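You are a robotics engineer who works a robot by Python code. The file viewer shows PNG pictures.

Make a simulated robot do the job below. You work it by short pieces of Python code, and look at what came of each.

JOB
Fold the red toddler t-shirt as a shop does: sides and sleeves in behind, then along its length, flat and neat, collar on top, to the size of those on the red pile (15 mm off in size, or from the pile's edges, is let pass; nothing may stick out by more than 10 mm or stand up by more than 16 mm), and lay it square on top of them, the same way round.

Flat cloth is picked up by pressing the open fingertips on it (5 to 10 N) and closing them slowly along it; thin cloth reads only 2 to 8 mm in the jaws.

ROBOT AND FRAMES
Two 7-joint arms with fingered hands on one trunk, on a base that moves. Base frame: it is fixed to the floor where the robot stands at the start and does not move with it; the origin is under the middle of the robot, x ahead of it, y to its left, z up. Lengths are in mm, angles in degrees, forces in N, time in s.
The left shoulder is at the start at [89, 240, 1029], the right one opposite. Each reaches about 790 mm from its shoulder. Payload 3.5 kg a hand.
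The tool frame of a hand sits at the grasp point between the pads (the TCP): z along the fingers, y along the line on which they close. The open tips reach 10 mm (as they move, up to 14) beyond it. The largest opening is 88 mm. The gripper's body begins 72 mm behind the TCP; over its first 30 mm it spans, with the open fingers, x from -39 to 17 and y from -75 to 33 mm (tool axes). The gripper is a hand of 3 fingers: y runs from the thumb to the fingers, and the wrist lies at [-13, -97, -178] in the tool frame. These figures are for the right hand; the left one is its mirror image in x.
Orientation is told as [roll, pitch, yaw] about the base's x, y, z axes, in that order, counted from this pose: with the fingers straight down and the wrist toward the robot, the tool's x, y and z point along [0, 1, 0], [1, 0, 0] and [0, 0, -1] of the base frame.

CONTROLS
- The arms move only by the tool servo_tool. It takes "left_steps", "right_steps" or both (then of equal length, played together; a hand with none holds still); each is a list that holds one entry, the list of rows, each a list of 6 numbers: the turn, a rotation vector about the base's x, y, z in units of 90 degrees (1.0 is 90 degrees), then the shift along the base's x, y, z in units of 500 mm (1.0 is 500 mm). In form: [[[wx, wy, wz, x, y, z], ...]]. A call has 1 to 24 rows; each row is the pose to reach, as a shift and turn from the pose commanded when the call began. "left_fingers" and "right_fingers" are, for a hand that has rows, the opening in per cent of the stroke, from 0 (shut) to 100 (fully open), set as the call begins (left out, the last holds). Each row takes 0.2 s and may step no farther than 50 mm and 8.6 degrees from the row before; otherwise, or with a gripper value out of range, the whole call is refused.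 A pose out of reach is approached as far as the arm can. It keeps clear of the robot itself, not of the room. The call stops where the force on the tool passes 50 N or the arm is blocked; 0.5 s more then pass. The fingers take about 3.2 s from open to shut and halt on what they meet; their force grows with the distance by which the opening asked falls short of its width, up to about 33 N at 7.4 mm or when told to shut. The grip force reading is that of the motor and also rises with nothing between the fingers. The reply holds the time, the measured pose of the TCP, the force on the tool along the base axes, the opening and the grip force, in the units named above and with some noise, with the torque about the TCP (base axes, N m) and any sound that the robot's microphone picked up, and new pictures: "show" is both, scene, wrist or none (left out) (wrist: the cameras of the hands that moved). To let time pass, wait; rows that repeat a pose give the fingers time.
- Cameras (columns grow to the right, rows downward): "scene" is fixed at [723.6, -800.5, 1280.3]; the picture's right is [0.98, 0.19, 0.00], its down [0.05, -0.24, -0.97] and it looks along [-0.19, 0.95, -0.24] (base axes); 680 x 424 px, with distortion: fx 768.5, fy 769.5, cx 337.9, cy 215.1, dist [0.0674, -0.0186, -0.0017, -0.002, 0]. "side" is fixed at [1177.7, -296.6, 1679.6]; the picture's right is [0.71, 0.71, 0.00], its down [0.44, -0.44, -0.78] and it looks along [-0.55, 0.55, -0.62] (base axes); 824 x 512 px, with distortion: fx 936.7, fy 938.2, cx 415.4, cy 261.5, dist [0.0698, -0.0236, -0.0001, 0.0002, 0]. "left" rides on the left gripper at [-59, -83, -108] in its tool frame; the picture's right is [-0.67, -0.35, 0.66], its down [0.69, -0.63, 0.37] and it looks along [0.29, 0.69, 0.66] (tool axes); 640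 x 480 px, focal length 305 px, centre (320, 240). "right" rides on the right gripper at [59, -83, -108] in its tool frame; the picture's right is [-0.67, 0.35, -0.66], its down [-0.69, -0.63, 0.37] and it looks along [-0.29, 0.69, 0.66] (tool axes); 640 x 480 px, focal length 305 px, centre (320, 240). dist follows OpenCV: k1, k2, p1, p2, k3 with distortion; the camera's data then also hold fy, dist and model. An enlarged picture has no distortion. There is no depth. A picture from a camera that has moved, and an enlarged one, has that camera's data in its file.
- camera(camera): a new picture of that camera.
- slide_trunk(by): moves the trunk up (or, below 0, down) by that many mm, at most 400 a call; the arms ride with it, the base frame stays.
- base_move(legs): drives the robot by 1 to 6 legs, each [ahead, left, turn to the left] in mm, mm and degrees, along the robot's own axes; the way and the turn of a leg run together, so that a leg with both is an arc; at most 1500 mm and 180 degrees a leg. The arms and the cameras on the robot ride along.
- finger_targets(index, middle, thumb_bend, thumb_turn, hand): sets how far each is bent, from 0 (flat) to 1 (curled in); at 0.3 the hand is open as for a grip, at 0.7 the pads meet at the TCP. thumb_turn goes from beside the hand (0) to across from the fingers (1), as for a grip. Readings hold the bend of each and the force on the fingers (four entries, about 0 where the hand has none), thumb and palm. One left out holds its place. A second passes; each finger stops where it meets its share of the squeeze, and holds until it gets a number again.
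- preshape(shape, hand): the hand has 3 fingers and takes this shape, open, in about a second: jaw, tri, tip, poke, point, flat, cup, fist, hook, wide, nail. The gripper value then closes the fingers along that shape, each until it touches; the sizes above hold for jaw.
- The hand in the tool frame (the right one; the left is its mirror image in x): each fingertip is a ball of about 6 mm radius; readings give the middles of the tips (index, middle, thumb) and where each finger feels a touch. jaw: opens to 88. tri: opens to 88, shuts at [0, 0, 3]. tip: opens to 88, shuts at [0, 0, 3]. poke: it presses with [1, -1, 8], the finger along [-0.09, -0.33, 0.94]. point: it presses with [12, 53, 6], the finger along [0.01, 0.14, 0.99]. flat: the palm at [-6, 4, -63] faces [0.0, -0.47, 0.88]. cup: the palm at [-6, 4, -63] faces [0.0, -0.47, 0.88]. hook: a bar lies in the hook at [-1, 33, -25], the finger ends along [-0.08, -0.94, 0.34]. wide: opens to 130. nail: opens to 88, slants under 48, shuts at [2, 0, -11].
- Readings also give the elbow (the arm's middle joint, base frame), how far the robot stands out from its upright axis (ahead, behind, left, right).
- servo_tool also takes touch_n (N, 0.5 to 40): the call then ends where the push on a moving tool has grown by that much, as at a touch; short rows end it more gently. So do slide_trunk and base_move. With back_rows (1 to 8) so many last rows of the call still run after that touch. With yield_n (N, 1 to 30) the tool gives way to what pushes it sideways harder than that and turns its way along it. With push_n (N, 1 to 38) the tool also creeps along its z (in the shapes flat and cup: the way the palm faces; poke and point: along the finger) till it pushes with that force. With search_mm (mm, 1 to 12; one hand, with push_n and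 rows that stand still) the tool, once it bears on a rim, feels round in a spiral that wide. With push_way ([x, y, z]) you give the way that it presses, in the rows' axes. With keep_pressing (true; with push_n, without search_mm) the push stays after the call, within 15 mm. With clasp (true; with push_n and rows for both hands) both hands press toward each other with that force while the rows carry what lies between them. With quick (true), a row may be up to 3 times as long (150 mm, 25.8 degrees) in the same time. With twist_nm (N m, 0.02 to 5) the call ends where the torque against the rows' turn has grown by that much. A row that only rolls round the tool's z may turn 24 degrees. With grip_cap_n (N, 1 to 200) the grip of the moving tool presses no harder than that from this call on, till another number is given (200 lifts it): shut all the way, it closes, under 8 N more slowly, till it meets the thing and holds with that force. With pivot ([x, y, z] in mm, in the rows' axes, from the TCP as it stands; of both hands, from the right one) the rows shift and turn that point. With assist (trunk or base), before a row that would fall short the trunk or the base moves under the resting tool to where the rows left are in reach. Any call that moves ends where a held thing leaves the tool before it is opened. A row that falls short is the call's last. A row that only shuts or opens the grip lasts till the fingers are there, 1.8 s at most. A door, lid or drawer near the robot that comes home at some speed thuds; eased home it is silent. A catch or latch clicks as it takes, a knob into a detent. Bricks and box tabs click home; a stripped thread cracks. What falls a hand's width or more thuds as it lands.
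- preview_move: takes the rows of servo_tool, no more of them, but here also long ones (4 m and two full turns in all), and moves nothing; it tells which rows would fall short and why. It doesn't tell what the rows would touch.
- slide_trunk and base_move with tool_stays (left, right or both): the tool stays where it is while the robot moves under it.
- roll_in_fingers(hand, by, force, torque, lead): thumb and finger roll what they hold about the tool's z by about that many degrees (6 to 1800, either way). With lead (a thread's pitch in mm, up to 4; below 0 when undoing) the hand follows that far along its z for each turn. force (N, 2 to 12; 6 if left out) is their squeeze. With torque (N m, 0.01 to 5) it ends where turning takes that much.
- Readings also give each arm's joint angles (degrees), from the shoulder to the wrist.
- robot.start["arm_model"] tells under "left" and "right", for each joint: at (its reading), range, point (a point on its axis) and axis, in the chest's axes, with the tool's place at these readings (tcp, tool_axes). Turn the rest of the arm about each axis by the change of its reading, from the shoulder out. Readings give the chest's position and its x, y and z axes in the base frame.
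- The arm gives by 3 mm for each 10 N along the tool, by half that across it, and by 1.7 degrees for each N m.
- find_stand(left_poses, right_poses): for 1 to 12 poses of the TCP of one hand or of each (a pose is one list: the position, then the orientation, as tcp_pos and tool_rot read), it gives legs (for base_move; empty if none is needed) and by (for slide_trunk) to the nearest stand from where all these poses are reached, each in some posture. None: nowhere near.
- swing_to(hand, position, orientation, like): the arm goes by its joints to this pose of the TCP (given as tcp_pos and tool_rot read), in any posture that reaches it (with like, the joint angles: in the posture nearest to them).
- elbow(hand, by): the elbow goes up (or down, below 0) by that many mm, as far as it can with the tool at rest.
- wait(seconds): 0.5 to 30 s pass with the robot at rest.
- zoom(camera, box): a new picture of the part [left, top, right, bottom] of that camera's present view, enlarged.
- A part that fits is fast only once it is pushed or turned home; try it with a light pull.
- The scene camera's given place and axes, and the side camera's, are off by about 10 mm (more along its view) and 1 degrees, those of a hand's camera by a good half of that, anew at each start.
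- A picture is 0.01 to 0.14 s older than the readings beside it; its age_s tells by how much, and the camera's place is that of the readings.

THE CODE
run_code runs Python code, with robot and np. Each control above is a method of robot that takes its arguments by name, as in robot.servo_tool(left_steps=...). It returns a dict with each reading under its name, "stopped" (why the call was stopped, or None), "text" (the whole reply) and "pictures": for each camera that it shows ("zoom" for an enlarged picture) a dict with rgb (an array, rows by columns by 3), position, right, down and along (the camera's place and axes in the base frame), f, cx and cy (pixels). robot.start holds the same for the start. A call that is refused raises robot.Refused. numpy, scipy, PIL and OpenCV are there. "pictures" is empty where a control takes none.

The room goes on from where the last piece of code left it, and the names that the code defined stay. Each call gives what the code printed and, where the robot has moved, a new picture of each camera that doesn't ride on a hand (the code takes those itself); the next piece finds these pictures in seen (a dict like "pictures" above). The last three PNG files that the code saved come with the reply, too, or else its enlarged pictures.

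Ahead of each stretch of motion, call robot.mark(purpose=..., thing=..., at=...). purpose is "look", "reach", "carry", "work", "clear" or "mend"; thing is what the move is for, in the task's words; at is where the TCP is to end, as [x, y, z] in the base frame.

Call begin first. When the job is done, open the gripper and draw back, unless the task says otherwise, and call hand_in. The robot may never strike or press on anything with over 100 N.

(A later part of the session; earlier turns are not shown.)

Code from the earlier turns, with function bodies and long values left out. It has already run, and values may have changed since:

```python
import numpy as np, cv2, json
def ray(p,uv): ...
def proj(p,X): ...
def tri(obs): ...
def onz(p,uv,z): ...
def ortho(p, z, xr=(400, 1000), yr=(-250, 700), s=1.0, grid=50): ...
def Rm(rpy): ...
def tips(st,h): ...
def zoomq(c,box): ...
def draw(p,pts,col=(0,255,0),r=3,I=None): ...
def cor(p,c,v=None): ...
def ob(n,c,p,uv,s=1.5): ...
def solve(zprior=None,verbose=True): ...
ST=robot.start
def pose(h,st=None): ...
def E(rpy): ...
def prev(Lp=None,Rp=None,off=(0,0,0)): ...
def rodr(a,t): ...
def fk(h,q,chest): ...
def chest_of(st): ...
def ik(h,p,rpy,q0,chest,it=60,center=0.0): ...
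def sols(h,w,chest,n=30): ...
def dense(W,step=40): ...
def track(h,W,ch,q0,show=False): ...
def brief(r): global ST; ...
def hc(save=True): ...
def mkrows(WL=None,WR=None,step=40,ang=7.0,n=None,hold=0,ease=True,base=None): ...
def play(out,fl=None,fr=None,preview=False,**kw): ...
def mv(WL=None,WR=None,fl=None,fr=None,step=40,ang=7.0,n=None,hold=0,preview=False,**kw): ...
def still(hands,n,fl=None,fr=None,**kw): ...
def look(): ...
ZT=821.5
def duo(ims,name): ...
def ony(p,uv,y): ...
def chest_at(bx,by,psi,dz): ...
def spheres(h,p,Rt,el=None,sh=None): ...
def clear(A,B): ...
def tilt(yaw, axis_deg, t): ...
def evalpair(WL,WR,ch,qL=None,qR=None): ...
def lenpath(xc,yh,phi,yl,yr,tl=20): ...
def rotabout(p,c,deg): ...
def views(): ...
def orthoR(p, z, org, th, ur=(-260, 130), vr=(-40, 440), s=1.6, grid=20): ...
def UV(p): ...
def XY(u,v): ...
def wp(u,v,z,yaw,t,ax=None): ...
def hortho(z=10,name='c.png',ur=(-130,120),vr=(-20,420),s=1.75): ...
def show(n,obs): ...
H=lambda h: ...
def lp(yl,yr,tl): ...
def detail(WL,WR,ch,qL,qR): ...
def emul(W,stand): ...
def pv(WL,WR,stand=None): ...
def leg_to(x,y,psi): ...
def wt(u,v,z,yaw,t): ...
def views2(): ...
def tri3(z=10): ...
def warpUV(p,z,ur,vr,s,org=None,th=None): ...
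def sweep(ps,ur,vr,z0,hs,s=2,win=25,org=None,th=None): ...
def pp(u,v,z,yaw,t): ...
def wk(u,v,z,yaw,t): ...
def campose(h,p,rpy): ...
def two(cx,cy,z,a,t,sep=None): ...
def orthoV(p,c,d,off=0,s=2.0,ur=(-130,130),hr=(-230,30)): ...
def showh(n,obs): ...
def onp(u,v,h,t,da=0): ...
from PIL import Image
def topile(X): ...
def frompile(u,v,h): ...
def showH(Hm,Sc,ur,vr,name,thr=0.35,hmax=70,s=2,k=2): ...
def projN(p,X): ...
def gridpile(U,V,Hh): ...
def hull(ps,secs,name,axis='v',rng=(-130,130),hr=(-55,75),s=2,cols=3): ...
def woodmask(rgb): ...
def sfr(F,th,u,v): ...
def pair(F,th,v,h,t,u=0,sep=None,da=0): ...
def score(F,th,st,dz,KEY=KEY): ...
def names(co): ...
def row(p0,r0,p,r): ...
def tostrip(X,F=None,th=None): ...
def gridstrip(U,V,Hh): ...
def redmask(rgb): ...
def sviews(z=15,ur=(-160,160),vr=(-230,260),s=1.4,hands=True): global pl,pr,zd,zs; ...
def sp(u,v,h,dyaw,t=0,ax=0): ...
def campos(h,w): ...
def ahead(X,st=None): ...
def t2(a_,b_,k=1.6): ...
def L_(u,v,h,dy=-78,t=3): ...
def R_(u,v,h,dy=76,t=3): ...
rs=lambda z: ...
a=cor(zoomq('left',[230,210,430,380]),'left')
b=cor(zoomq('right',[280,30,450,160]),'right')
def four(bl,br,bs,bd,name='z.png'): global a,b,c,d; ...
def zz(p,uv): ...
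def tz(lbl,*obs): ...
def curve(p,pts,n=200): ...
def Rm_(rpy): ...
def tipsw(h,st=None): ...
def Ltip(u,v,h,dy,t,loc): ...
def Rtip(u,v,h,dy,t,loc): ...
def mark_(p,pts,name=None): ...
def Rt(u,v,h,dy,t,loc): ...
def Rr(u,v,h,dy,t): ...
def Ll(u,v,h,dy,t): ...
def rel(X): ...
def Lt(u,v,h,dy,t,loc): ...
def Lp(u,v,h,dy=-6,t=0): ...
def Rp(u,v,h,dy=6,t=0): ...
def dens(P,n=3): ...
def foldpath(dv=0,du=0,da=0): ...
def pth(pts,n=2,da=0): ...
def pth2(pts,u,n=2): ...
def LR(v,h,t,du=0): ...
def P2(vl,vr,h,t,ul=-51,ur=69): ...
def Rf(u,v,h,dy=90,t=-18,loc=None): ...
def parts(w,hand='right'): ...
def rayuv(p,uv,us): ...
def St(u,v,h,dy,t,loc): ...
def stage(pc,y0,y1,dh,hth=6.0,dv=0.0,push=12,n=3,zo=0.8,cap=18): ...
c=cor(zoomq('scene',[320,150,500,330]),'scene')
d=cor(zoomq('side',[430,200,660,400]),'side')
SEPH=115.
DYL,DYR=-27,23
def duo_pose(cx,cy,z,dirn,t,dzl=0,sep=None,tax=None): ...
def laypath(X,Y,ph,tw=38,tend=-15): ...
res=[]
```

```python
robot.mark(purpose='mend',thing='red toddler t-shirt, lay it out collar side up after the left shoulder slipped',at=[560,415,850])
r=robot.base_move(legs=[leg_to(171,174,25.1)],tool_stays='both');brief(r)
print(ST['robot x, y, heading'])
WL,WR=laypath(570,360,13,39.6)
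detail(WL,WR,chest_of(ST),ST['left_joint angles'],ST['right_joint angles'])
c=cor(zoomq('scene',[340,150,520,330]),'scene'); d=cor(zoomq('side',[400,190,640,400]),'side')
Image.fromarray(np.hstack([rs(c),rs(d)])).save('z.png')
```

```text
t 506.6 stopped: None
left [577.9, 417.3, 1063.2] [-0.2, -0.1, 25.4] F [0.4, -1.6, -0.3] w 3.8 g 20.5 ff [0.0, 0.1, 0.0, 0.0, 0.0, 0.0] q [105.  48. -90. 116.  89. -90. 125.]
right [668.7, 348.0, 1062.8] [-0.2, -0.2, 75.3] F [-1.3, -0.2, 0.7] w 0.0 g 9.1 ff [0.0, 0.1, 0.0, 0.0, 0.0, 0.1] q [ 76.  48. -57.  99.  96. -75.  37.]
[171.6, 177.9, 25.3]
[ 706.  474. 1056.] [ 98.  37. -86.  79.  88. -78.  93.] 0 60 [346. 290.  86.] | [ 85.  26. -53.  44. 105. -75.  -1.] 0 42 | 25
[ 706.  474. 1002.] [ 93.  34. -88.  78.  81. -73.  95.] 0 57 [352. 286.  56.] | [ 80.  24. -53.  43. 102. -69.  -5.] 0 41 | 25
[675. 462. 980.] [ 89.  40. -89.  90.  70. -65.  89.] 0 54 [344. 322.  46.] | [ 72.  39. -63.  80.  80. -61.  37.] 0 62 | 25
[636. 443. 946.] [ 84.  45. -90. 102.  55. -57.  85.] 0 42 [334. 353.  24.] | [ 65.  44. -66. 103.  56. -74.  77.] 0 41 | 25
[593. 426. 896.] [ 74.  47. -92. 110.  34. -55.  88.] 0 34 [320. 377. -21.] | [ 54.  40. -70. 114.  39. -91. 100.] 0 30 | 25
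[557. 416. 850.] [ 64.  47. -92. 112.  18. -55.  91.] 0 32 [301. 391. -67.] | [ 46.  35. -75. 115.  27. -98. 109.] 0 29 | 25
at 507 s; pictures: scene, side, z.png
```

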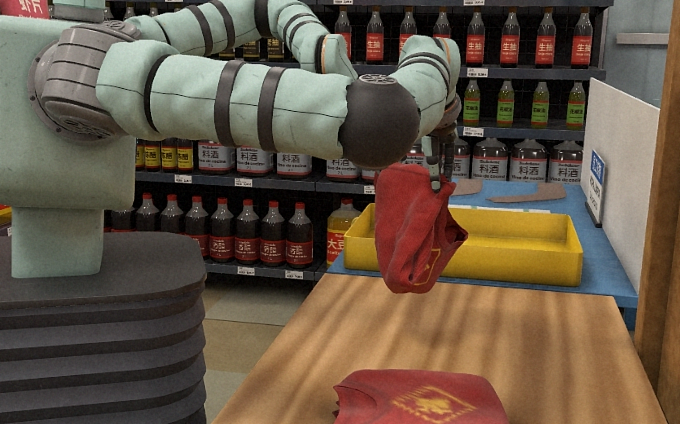

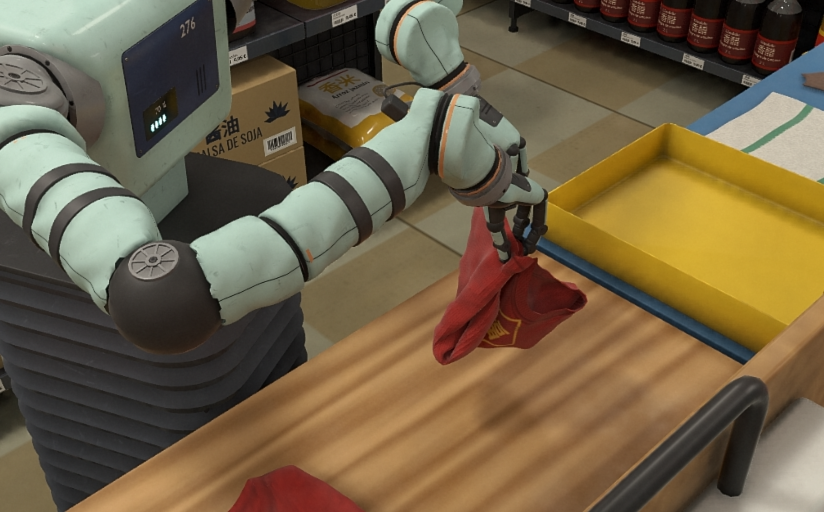

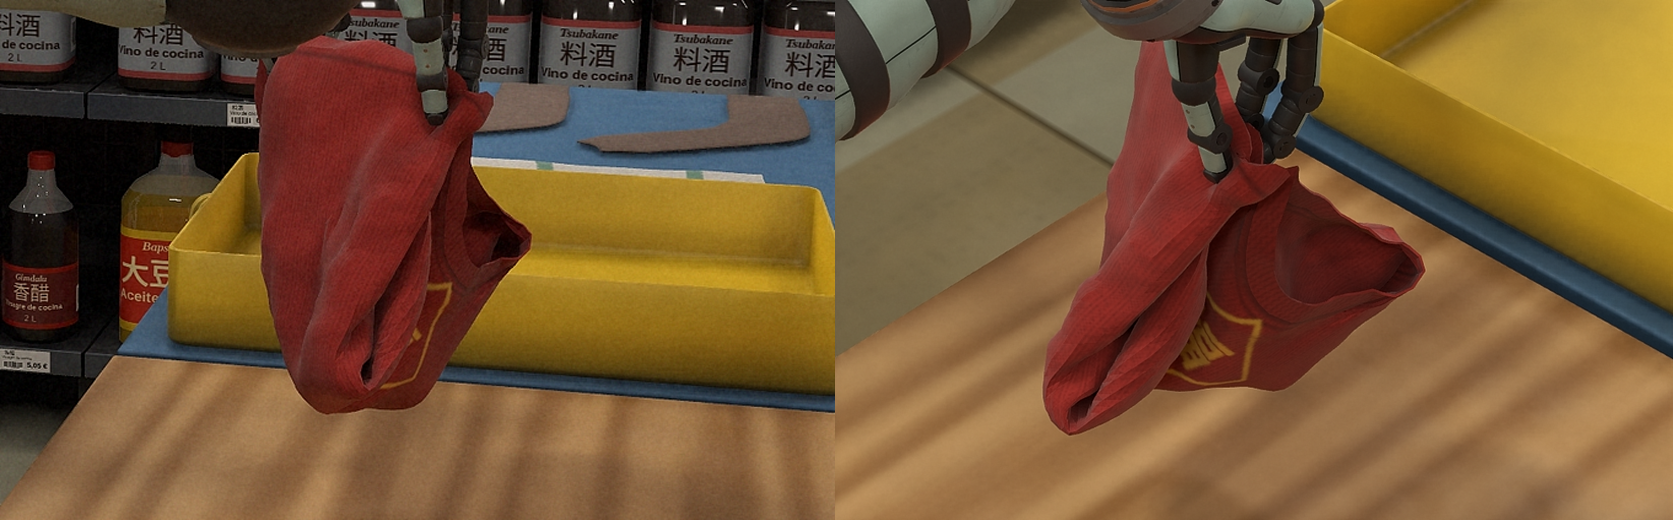

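```python
w0=duo_pose(735,445,ZT+222,52.6,0)
r=mv([w0[0],WL[1],WL[2]],[w0[1],WR[1],WR[2]],step=22,ang=4)
Q=look()
c=cor(zoomq('scene',[380,180,600,345]),'scene'); d=cor(zoomq('side',[480,230,740,430]),'side')
Image.fromarray(np.hstack([rs(c),rs(d)])).save('z.png')
```

```text
t 513.3 stopped: None
left [675.0, 460.5, 979.7] [1.1, -2.5, 11.8] F [0.2, -0.7, 0.7] w 3.8 g 20.6 ff [0.0, 0.0, 0.0, 0.0, 0.1, 0.1] q [ 89.  41. -88.  91.  70. -67.  90.]
right [746.6, 371.3, 979.5] [-1.1, -3.1, 62.0] F [0.3, 0.4, 0.9] w 0.0 g 9.0 ff [0.0, 0.0, 0.0, 0.0, 0.0, 0.0] q [ 71.  39. -60.  81.  79. -63.  37.]
  > left joints allow a turn about the tool's z of: [100.0, -90.0]
  > right joints allow a turn about the tool's z of: [80.0, -70.0]
at 513 s; pictures: scene, side, tips.png, hands.png, z.png
```

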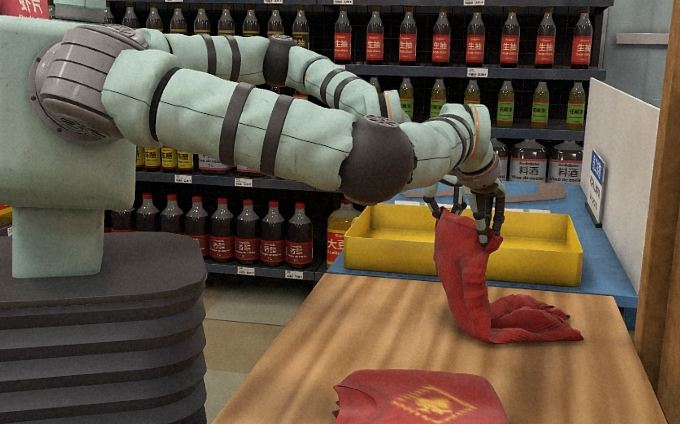

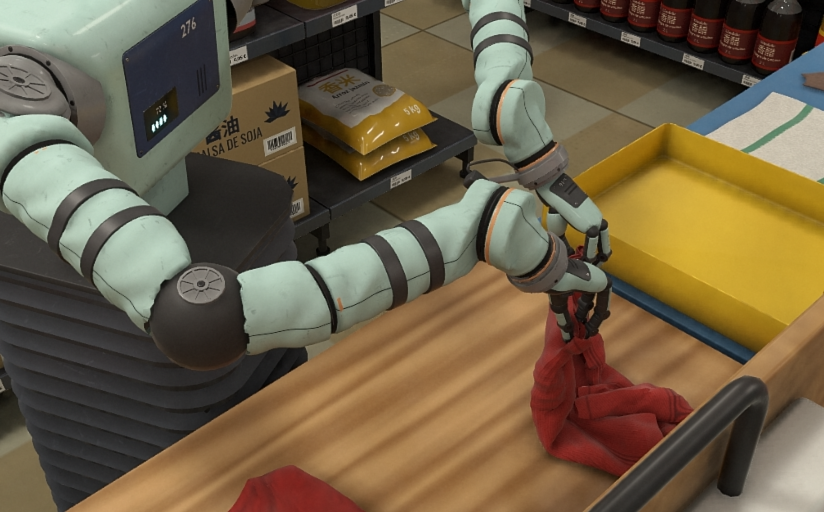

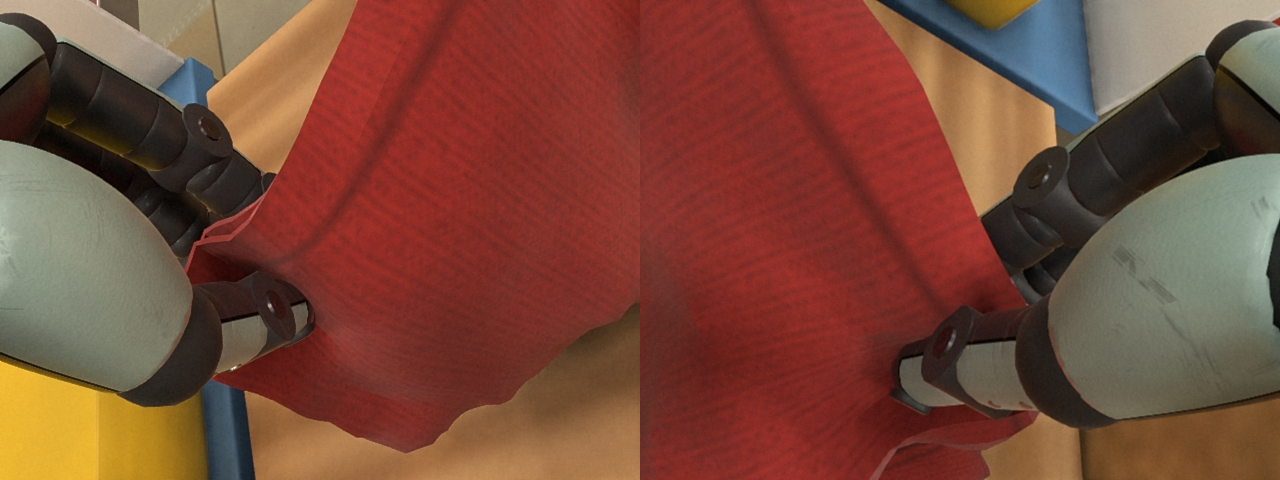

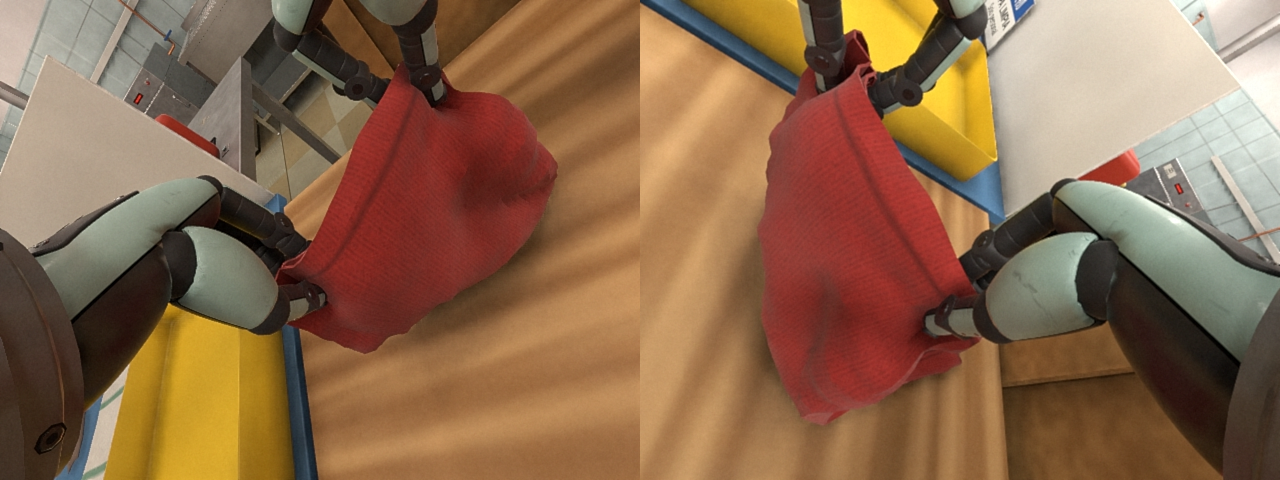

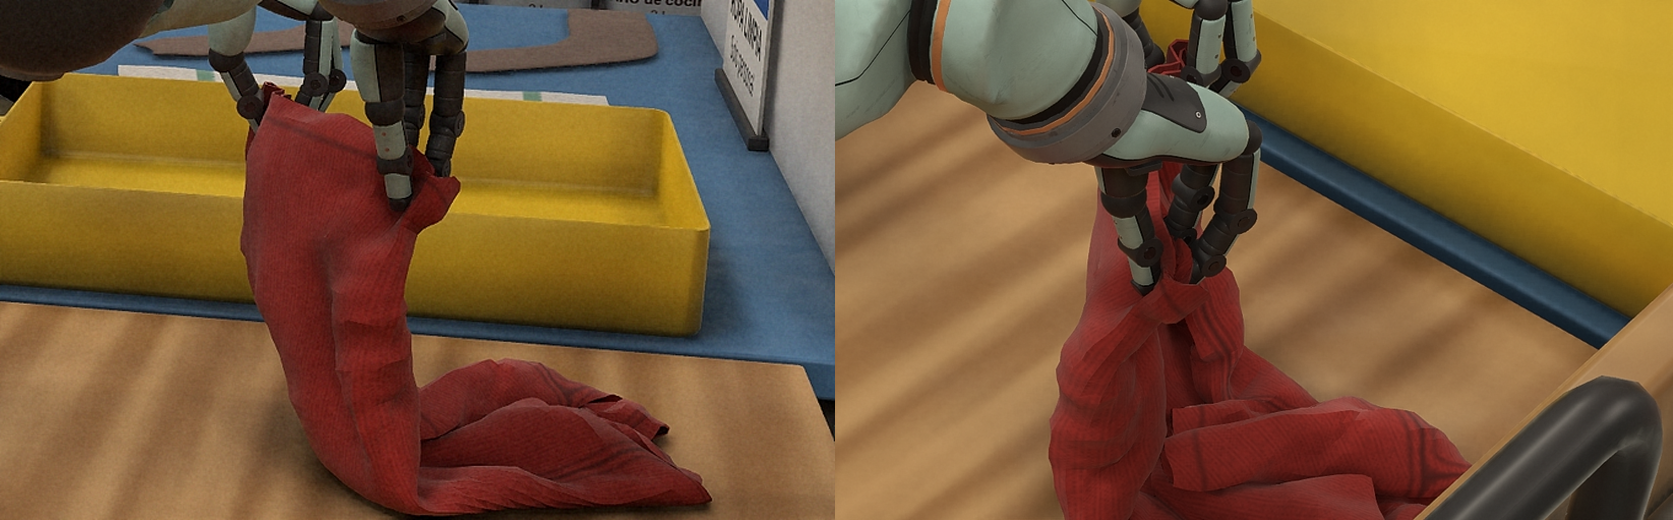

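```python
c=cor(zoomq('scene',[440,275,600,360]),'scene'); d=cor(zoomq('side',[520,350,720,490]),'side')
Image.fromarray(np.vstack([c['rgb'][:, :824] if c['rgb'].shape[1]>824 else np.pad(c['rgb'],((0,0),(0,824-c['rgb'].shape[1]),(0,0))),d['rgb']])).save('a.png')
Image.fromarray(np.hstack([rs(c),rs(d)])).save('z.png')
```

```text
at 513 s; pictures: a.png, z.png
```

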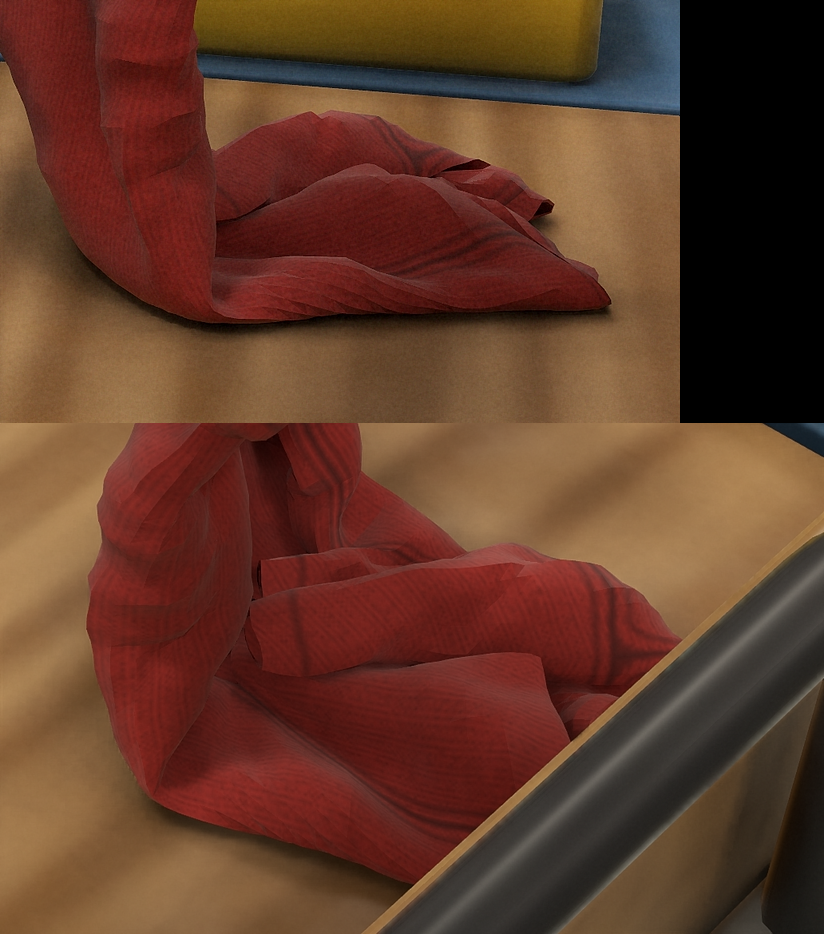

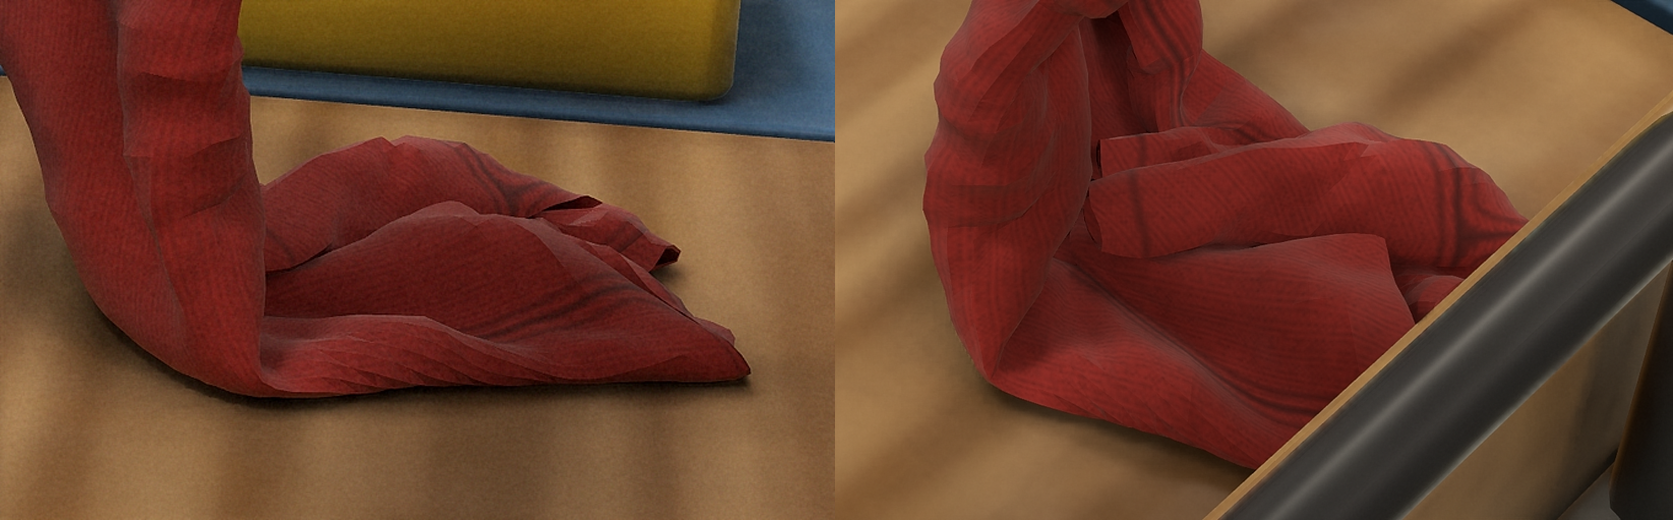

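```python
robot.mark(purpose='mend',thing='red toddler t-shirt, draw the strip flat again',at=[491,277,840])
x0,y0,p0=ST['robot x, y, heading']; D=112
st=(x0-D*np.cos(np.radians(45)),y0-D*np.sin(np.radians(45)),p0); print(st)
path=[(632,337,158,38.7,-3),(590,294,112,42,-4),(552,256,55,44.5,-3),(532,236,20,45,0)]
W=[duo_pose(x,y,ZT+h,dr,t) for x,y,h,dr,t in path]
detail([w[0] for w in W],[w[1] for w in W],chest_at(*st,181),ST['left_joint angles'],ST['right_joint angles'])
r=robot.base_move(legs=[leg_to(*st)]);brief(r)
print(ST['robot x, y, heading'])
r=mv([w[0] for w in W[1:3]],[w[1] for w in W[1:3]],step=18,ang=4)
Q=look()
c=cor(zoomq('scene',[280,250,560,400]),'scene'); d=cor(zoomq('side',[330,290,700,490]),'side')
Image.fromarray(np.hstack([rs(c),rs(d)])).save('z.png')
```

```text
(np.float64(92.30404050710668), np.float64(98.80404050710669), 25.3)
[596. 382. 980.] [ 88.  39. -88.  88.  70. -65.  88.] 0 56 [347. 315.  39.] | [ 71.  39. -61.  79.  79. -62.  35.] 0 62 | 25
[552. 337. 934.] [ 85.  35. -91.  98.  61. -76. 109.] 0 46 [350. 305.  14.] | [ 62.  46. -62.  93.  71. -58.  38.] 0 51 | 25
[512. 297. 876.] [ 79.  29. -95. 101.  56. -83. 123.] 0 43 [351. 285. -27.] | [ 53.  49. -63.  99.  63. -53.  38.] 0 45 | 25
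[491. 277. 842.] [ 76.  26. -96. 100.  54. -83. 126.] 0 44 [348. 276. -52.] | [ 49.  49. -65. 100.  62. -52.  37.] 0 44 | 25
t 515.1 stopped: None
left [593.8, 380.8, 980.1] [1.4, -2.7, 11.8] F [1.3, -1.2, 1.4] w 3.8 g 20.7 ff [0.0, 0.1, 0.0, 0.1, 0.1, 0.0] q [ 90.  40. -89.  91.  70. -66.  90.]
right [665.5, 290.7, 980.1] [-1.4, -2.7, 62.0] F [-0.2, 0.1, 0.9] w 0.0 g 8.9 ff [0.0, 0.0, 0.0, 0.0, 0.0, 0.0] q [ 71.  39. -61.  81.  79. -63.  37.]
[91.5, 94.6, 24.8]
t 517.9 stopped: None
left [512.4, 297.8, 875.9] [1.2, -2.7, 17.4] F [2.6, -1.4, 0.8] w 3.8 g 19.8 ff [0.1, 0.0, 0.0, 0.0, 0.0, 0.0] q [ 80.  31. -95. 104.  56. -85. 124.]
right [593.2, 215.6, 875.7] [-1.2, -2.8, 67.5] F [-1.1, 2.0, 2.3] w 0.0 g 8.6 ff [0.1, 0.0, 0.1, 0.2, 0.0, 0.1] q [ 53.  48. -63. 100.  63. -54.  39.]
  > left joints allow a turn about the tool's z of: [60.0, -40.0]
  > right joints allow a turn about the tool's z of: [80.0, -250.0]
at 518 s; pictures: scene, side, tips.png, hands.png, z.png
```

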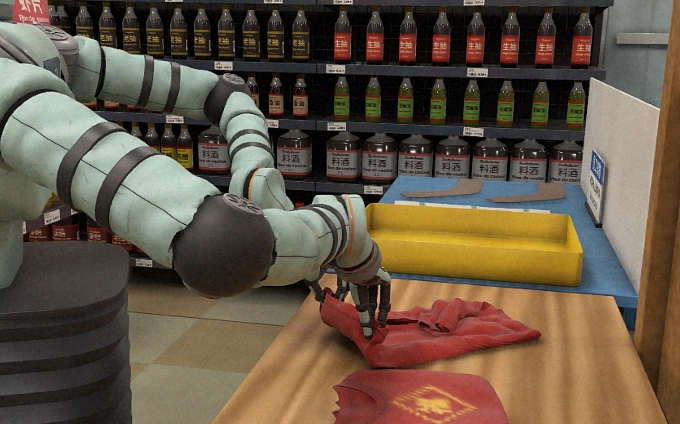

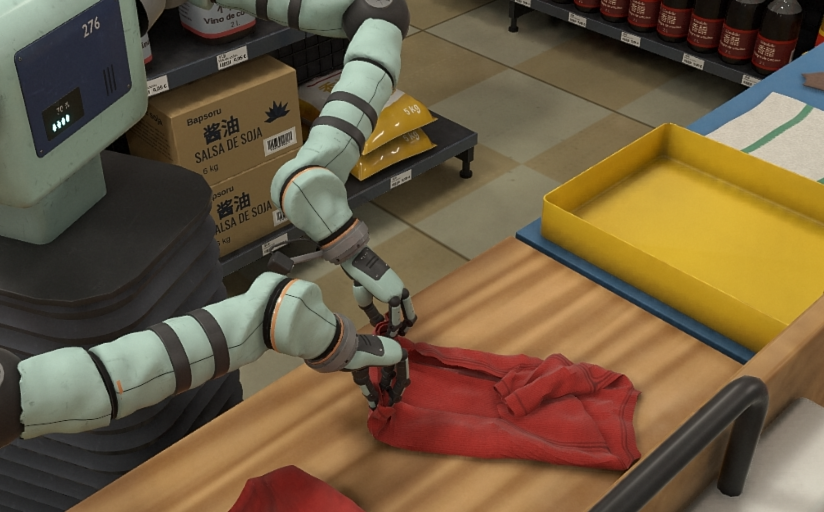

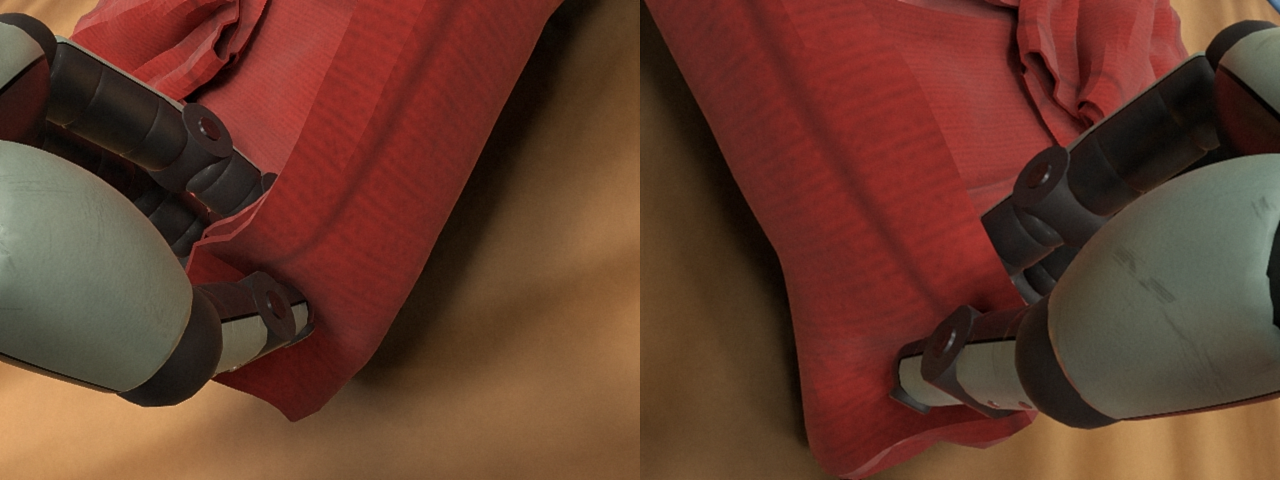

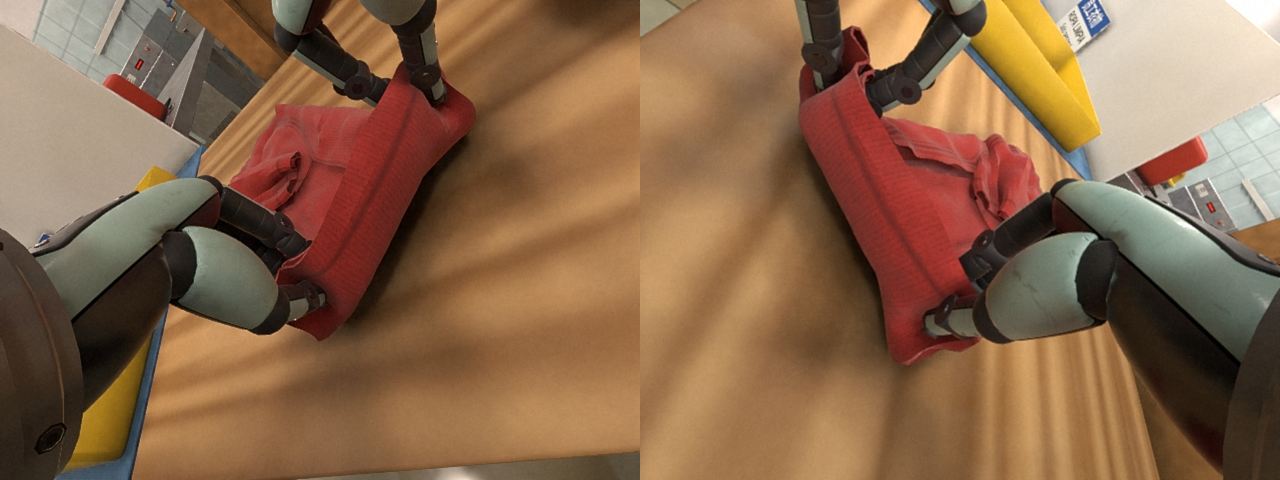

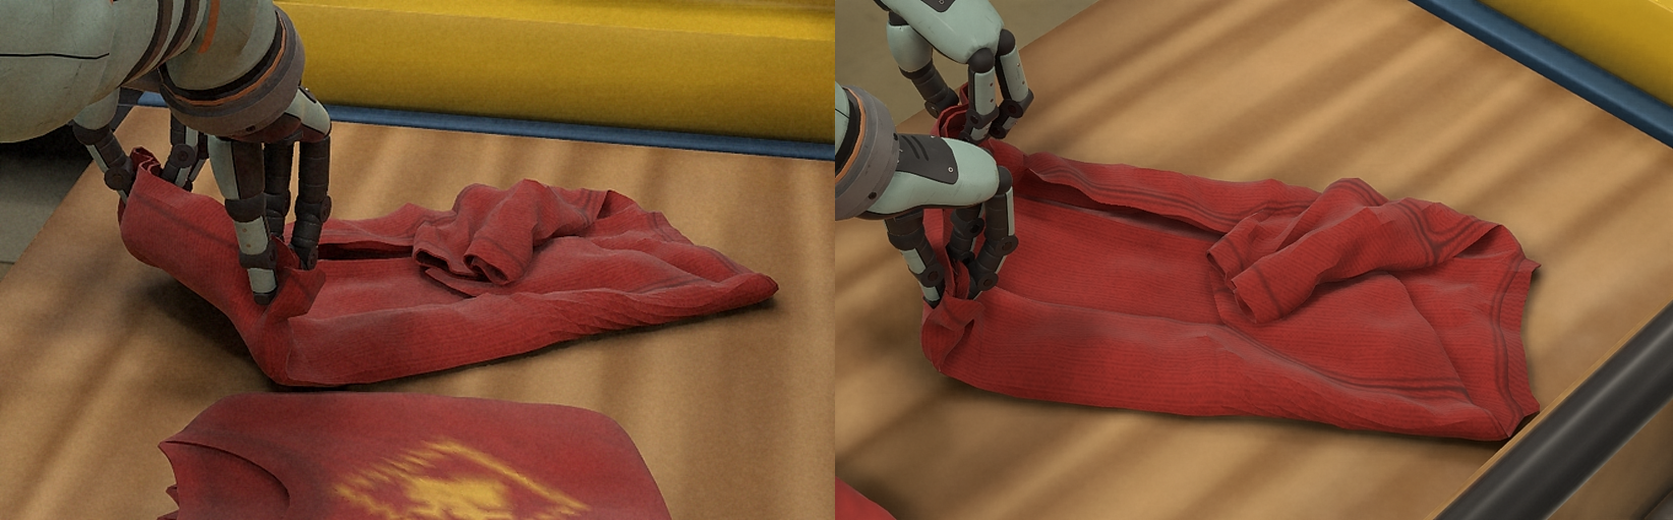

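```python
def tb(lbl,*obs):
    X,e=tri([zz(p,uv) for p,uv in obs]); print(lbl,np.round(X-[0,0,ZT],1),e); return X
Rn=tb('R neck',(c,(778,287)),(d,(1540-835,412)))
Ln=tb('L neck',(c,(660,213)),(d,(1538-835,266)))
Ls=tb('L shoulder',(c,(610,190)),(d,(1500-835,224)))
for uv in [(1510,438),(1300,422),(1100,408),(960,382),(1050,157),(1200,176),(1300,186)]: print(uv,np.round(onz(*zz(d,(uv[0]-835,uv[1])),ZT+(6 if uv[1]>300 else 14))[:2]))
```

```text
R neck [838.2 401.1  -2.9] [2.6, 2.6]
L neck [778.4 482.9   3.6] [0.9, 0.9]
L shoulder [749.6 485.4  14.3] [0.8, 0.8]
(1510, 438) [838. 371.]
(1300, 422) [756. 304.]
(1100, 408) [677. 239.]
(960, 382) [614. 200.]
(1050, 157) [532. 348.]
(1200, 176) [604. 398.]
(1300, 186) [650. 432.]
at 518 s; pictures: none, as the robot has not moved
```

```python
F3=np.array([797.,433.])-160*np.array([np.cos(np.radians(37)),np.sin(np.radians(37))]); print(F3)
F2=(float(F3[0]),float(F3[1])); T2=37.
def P3(v,h,t,u=0,sep=112): return sp(u-sep/2,v,h,-27,t),sp(u+sep/2,v,h,23,t)
far=[P3(140,40,4),P3(140,0,4),P3(120,0,10),P3(100,80,5),P3(60,135,0)]
res=[]
for x in (170,185,200):
  for y in (200,240,280,320):
    for psi in (10,20,30):
      for dz in (100,140,181):
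        e=evalpair([w[0] for w in far],[w[1] for w in far],chest_at(x,y,psi,dz)); res.append((e[1],e[0],x,y,psi,dz))
res.sort(reverse=True); print([r_ for r_ in res if r_[1]==0][:25])
```

```text
[669.21831839 336.7095963 ]
[(46, 0, 185, 240, 20, 140), (45, 0, 170, 240, 20, 100), (44, 0, 170, 200, 20, 100), (43, 0, 170, 240, 20, 140), (42, 0, 170, 280, 20, 100), (41, 0, 200, 240, 20, 140), (41, 0, 185, 280, 20, 140), (41, 0, 185, 240, 20, 100), (40, 0, 200, 280, 20, 140), (40, 0, 200, 240, 20, 181), (40, 0, 200, 200, 20, 140), (40, 0, 185, 320, 10, 140), (40, 0, 185, 200, 20, 100), (40, 0, 170, 320, 10, 100), (39, 0, 170, 280, 20, 140), (38, 0, 200, 280, 20, 181), (38, 0, 185, 280, 20, 100), (38, 0, 185, 200, 20, 140), (38, 0, 170, 320, 20, 100), (37, 0, 200, 320, 10, 140), (37, 0, 200, 240, 20, 100), (37, 0, 200, 200, 30, 140), (37, 0, 185, 200, 30, 100), (36, 0, 200, 320, 20, 140), (36, 0, 200, 200, 20, 100)]
at 518 s; pictures: none, as the robot has not moved
```

```python
W=[P3(-178,26,-6,4,115),P3(-200,8,-14,5,115)]
S=[(3,7,-14),(6,7,-13),(9,7,-12),(13,7,-10),(20,7,-8),(29,7.5,-6),(38,9,-4),(44,18,-2),(45,34,0),(43,50,0)]
B=[P3(-200-dv,h,t,5,115) for dv,h,t in S]
detail([w[0] for w in W+B[::3]],[w[1] for w in W+B[::3]],chest_of(ST),ST['left_joint angles'],ST['right_joint angles'])
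r=mv([w[0] for w in W],[w[1] for w in W],step=14,ang=4)
Q=look()
print(tipsw('left').tolist(),tipsw('right').tolist())
sviews(z=10,ur=(-130,130),vr=(-250,200),s=1.5,hands=False)
```

```text
[495. 272. 858.] [ 77.  28. -98. 105.  48. -84. 124.] 0 39 [349. 284. -40.] | [ 43.  51. -61. 111.  46. -58.  55.] 0 33 | 25
[478. 258. 840.] [  73.   24. -101.  107.   40.  -96.  133.] 0 37 [343. 269. -72.] | [ 33.  51. -58. 115.  27. -53.  58.] 0 29 | 25
[476. 256. 838.] [  73.   24. -101.  107.   40.  -97.  133.] 0 37 [343. 268. -73.] | [ 32.  51. -58. 115.  26. -53.  58.] 0 29 | 25
[468. 250. 838.] [  73.   24. -100.  108.   43.  -95.  132.] 0 36 [344. 271. -70.] | [ 34.  52. -59. 116.  32. -56.  58.] 0 28 | 25
[448. 235. 840.] [ 73.  25. -99. 111.  48. -94. 132.] 0 33 [344. 273. -68.] | [ 35.  55. -60. 120.  41. -61.  59.] 0 24 | 25
[444. 232. 882.] [ 77.  28. -94. 116.  58. -94. 130.] 0 28 [349. 281. -39.] | [ 40.  58. -59. 125.  54. -68.  61.] 0 19 | 25
t 520.5 stopped: None
left [477.9, 257.8, 839.8] [6.4, -12.3, 9.2] F [1.1, 0.2, 1.0] w 3.8 g 19.9 ff [0.0, 0.0, 0.0, 0.0, 0.1, 0.0] q [  73.   24. -101.  107.   41.  -97.  133.]
right [546.8, 166.8, 840.0] [-5.6, -12.5, 60.4] F [0.9, 0.1, 2.4] w 0.0 g 9.0 ff [0.0, 0.1, 0.1, 0.1, 0.0, 0.0] q [ 31.  51. -57. 116.  28. -54.  57.]
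  > left joints allow a turn about the tool's z of: [170.0, -70.0]
  > right joints allow a turn about the tool's z of: [80.0, -40.0]
[[-43.3, -197.6, 15.8], [-56.8, -188.6, 18.2], [-55.0, -201.3, 17.9]] [[55.1, -198.9, 14.4], [67.4, -194.0, 14.6], [66.4, -206.4, 11.9]]
at 520 s; pictures: scene, side, tips.png, hands.png, o.png
```

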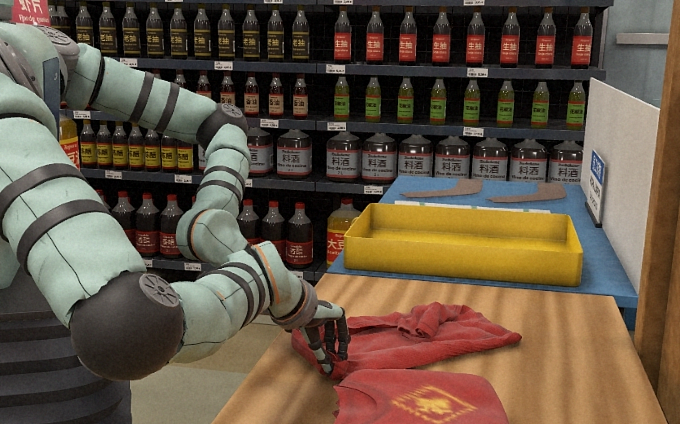

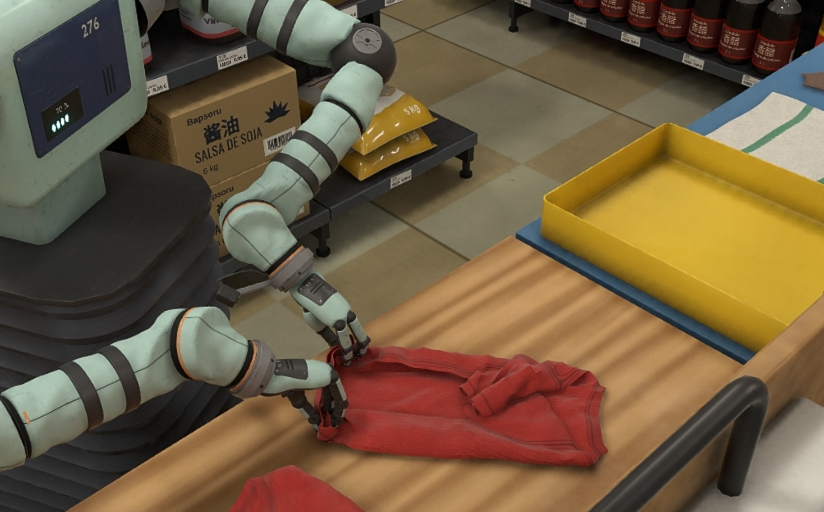

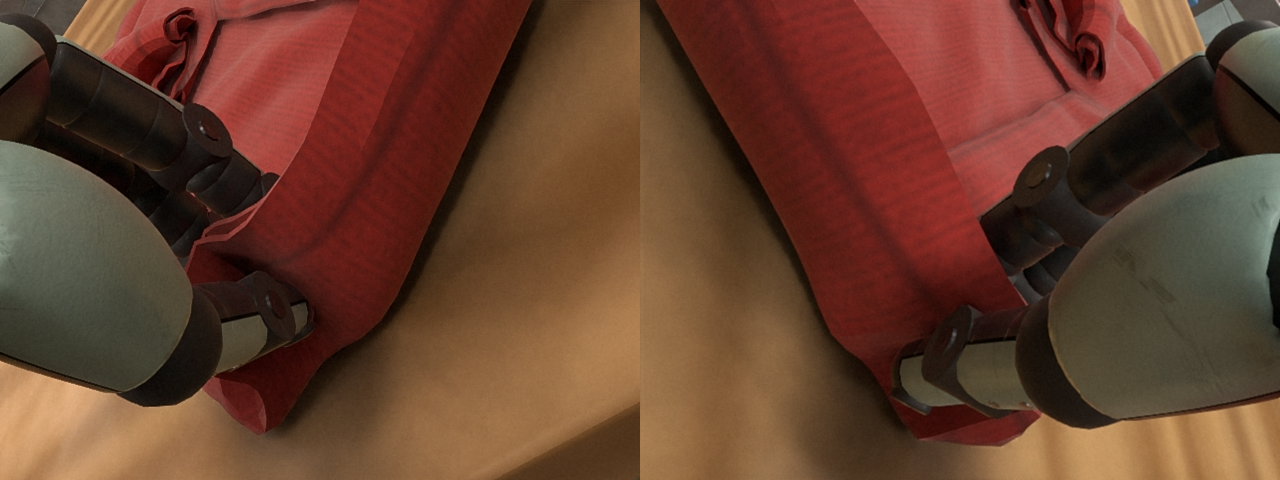

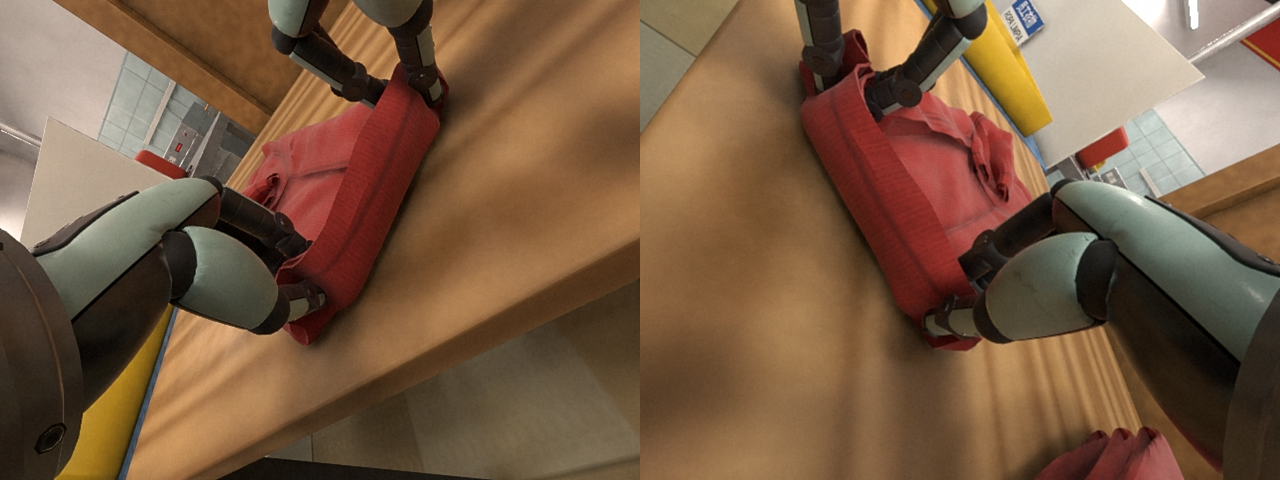

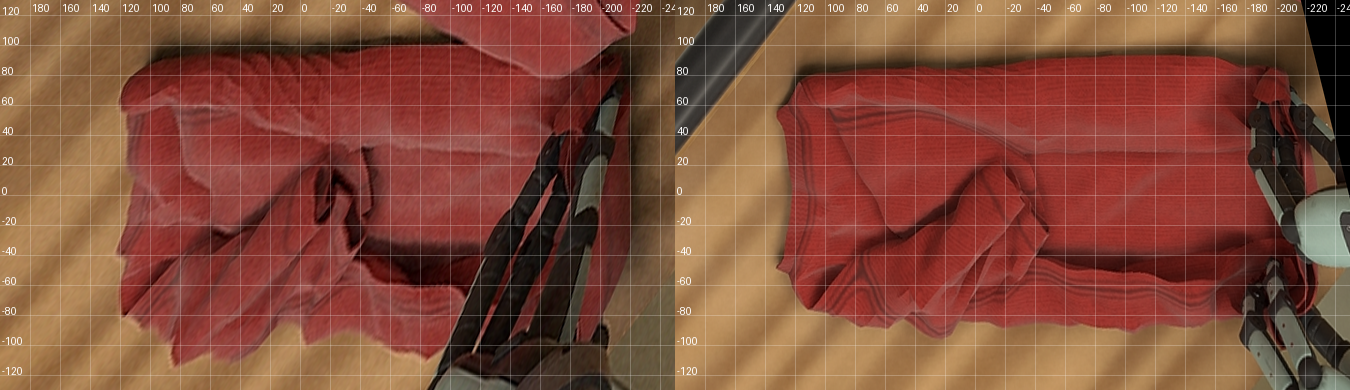

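```python
robot.mark(purpose='clear',thing='hem of the red toddler t-shirt',at=[float(x) for x in B[-1][0][:3]])
r=play({'left':np.array([w[0] for w in B]),'right':np.array([w[1] for w in B])},fl=22,fr=22)
Q=look()
sviews(z=10,ur=(-130,130),vr=(-260,180),s=1.55)
c=cor(zoomq('scene',[260,280,540,400]),'scene'); d=cor(zoomq('side',[290,320,630,490]),'side')
Image.fromarray(np.hstack([rs(c),rs(d)])).save('z.png')
```

```text
t 522.9 stopped: None
left [443.5, 232.3, 881.6] [0.3, -0.3, 10.3] F [0.4, -1.3, -0.8] w 12.8 g 0.0 ff [0.1, 0.0, 0.0, 0.0, 0.0, 0.0] q [ 78.  27. -94. 116.  58. -96. 131.]
right [512.5, 140.4, 880.5] [0.1, -0.2, 60.1] F [-0.6, -0.8, 0.5] w 15.4 g 0.1 ff [0.0, 0.0, 0.0, 0.0, 0.0, 0.0] q [ 40.  58. -59. 125.  54. -68.  62.]
  > left joints allow a turn about the tool's z of: [150.0, -30.0]
  > right joints allow a turn about the tool's z of: [80.0, -250.0]
at 523 s; pictures: scene, side, hands.png, o.png, z.png
```

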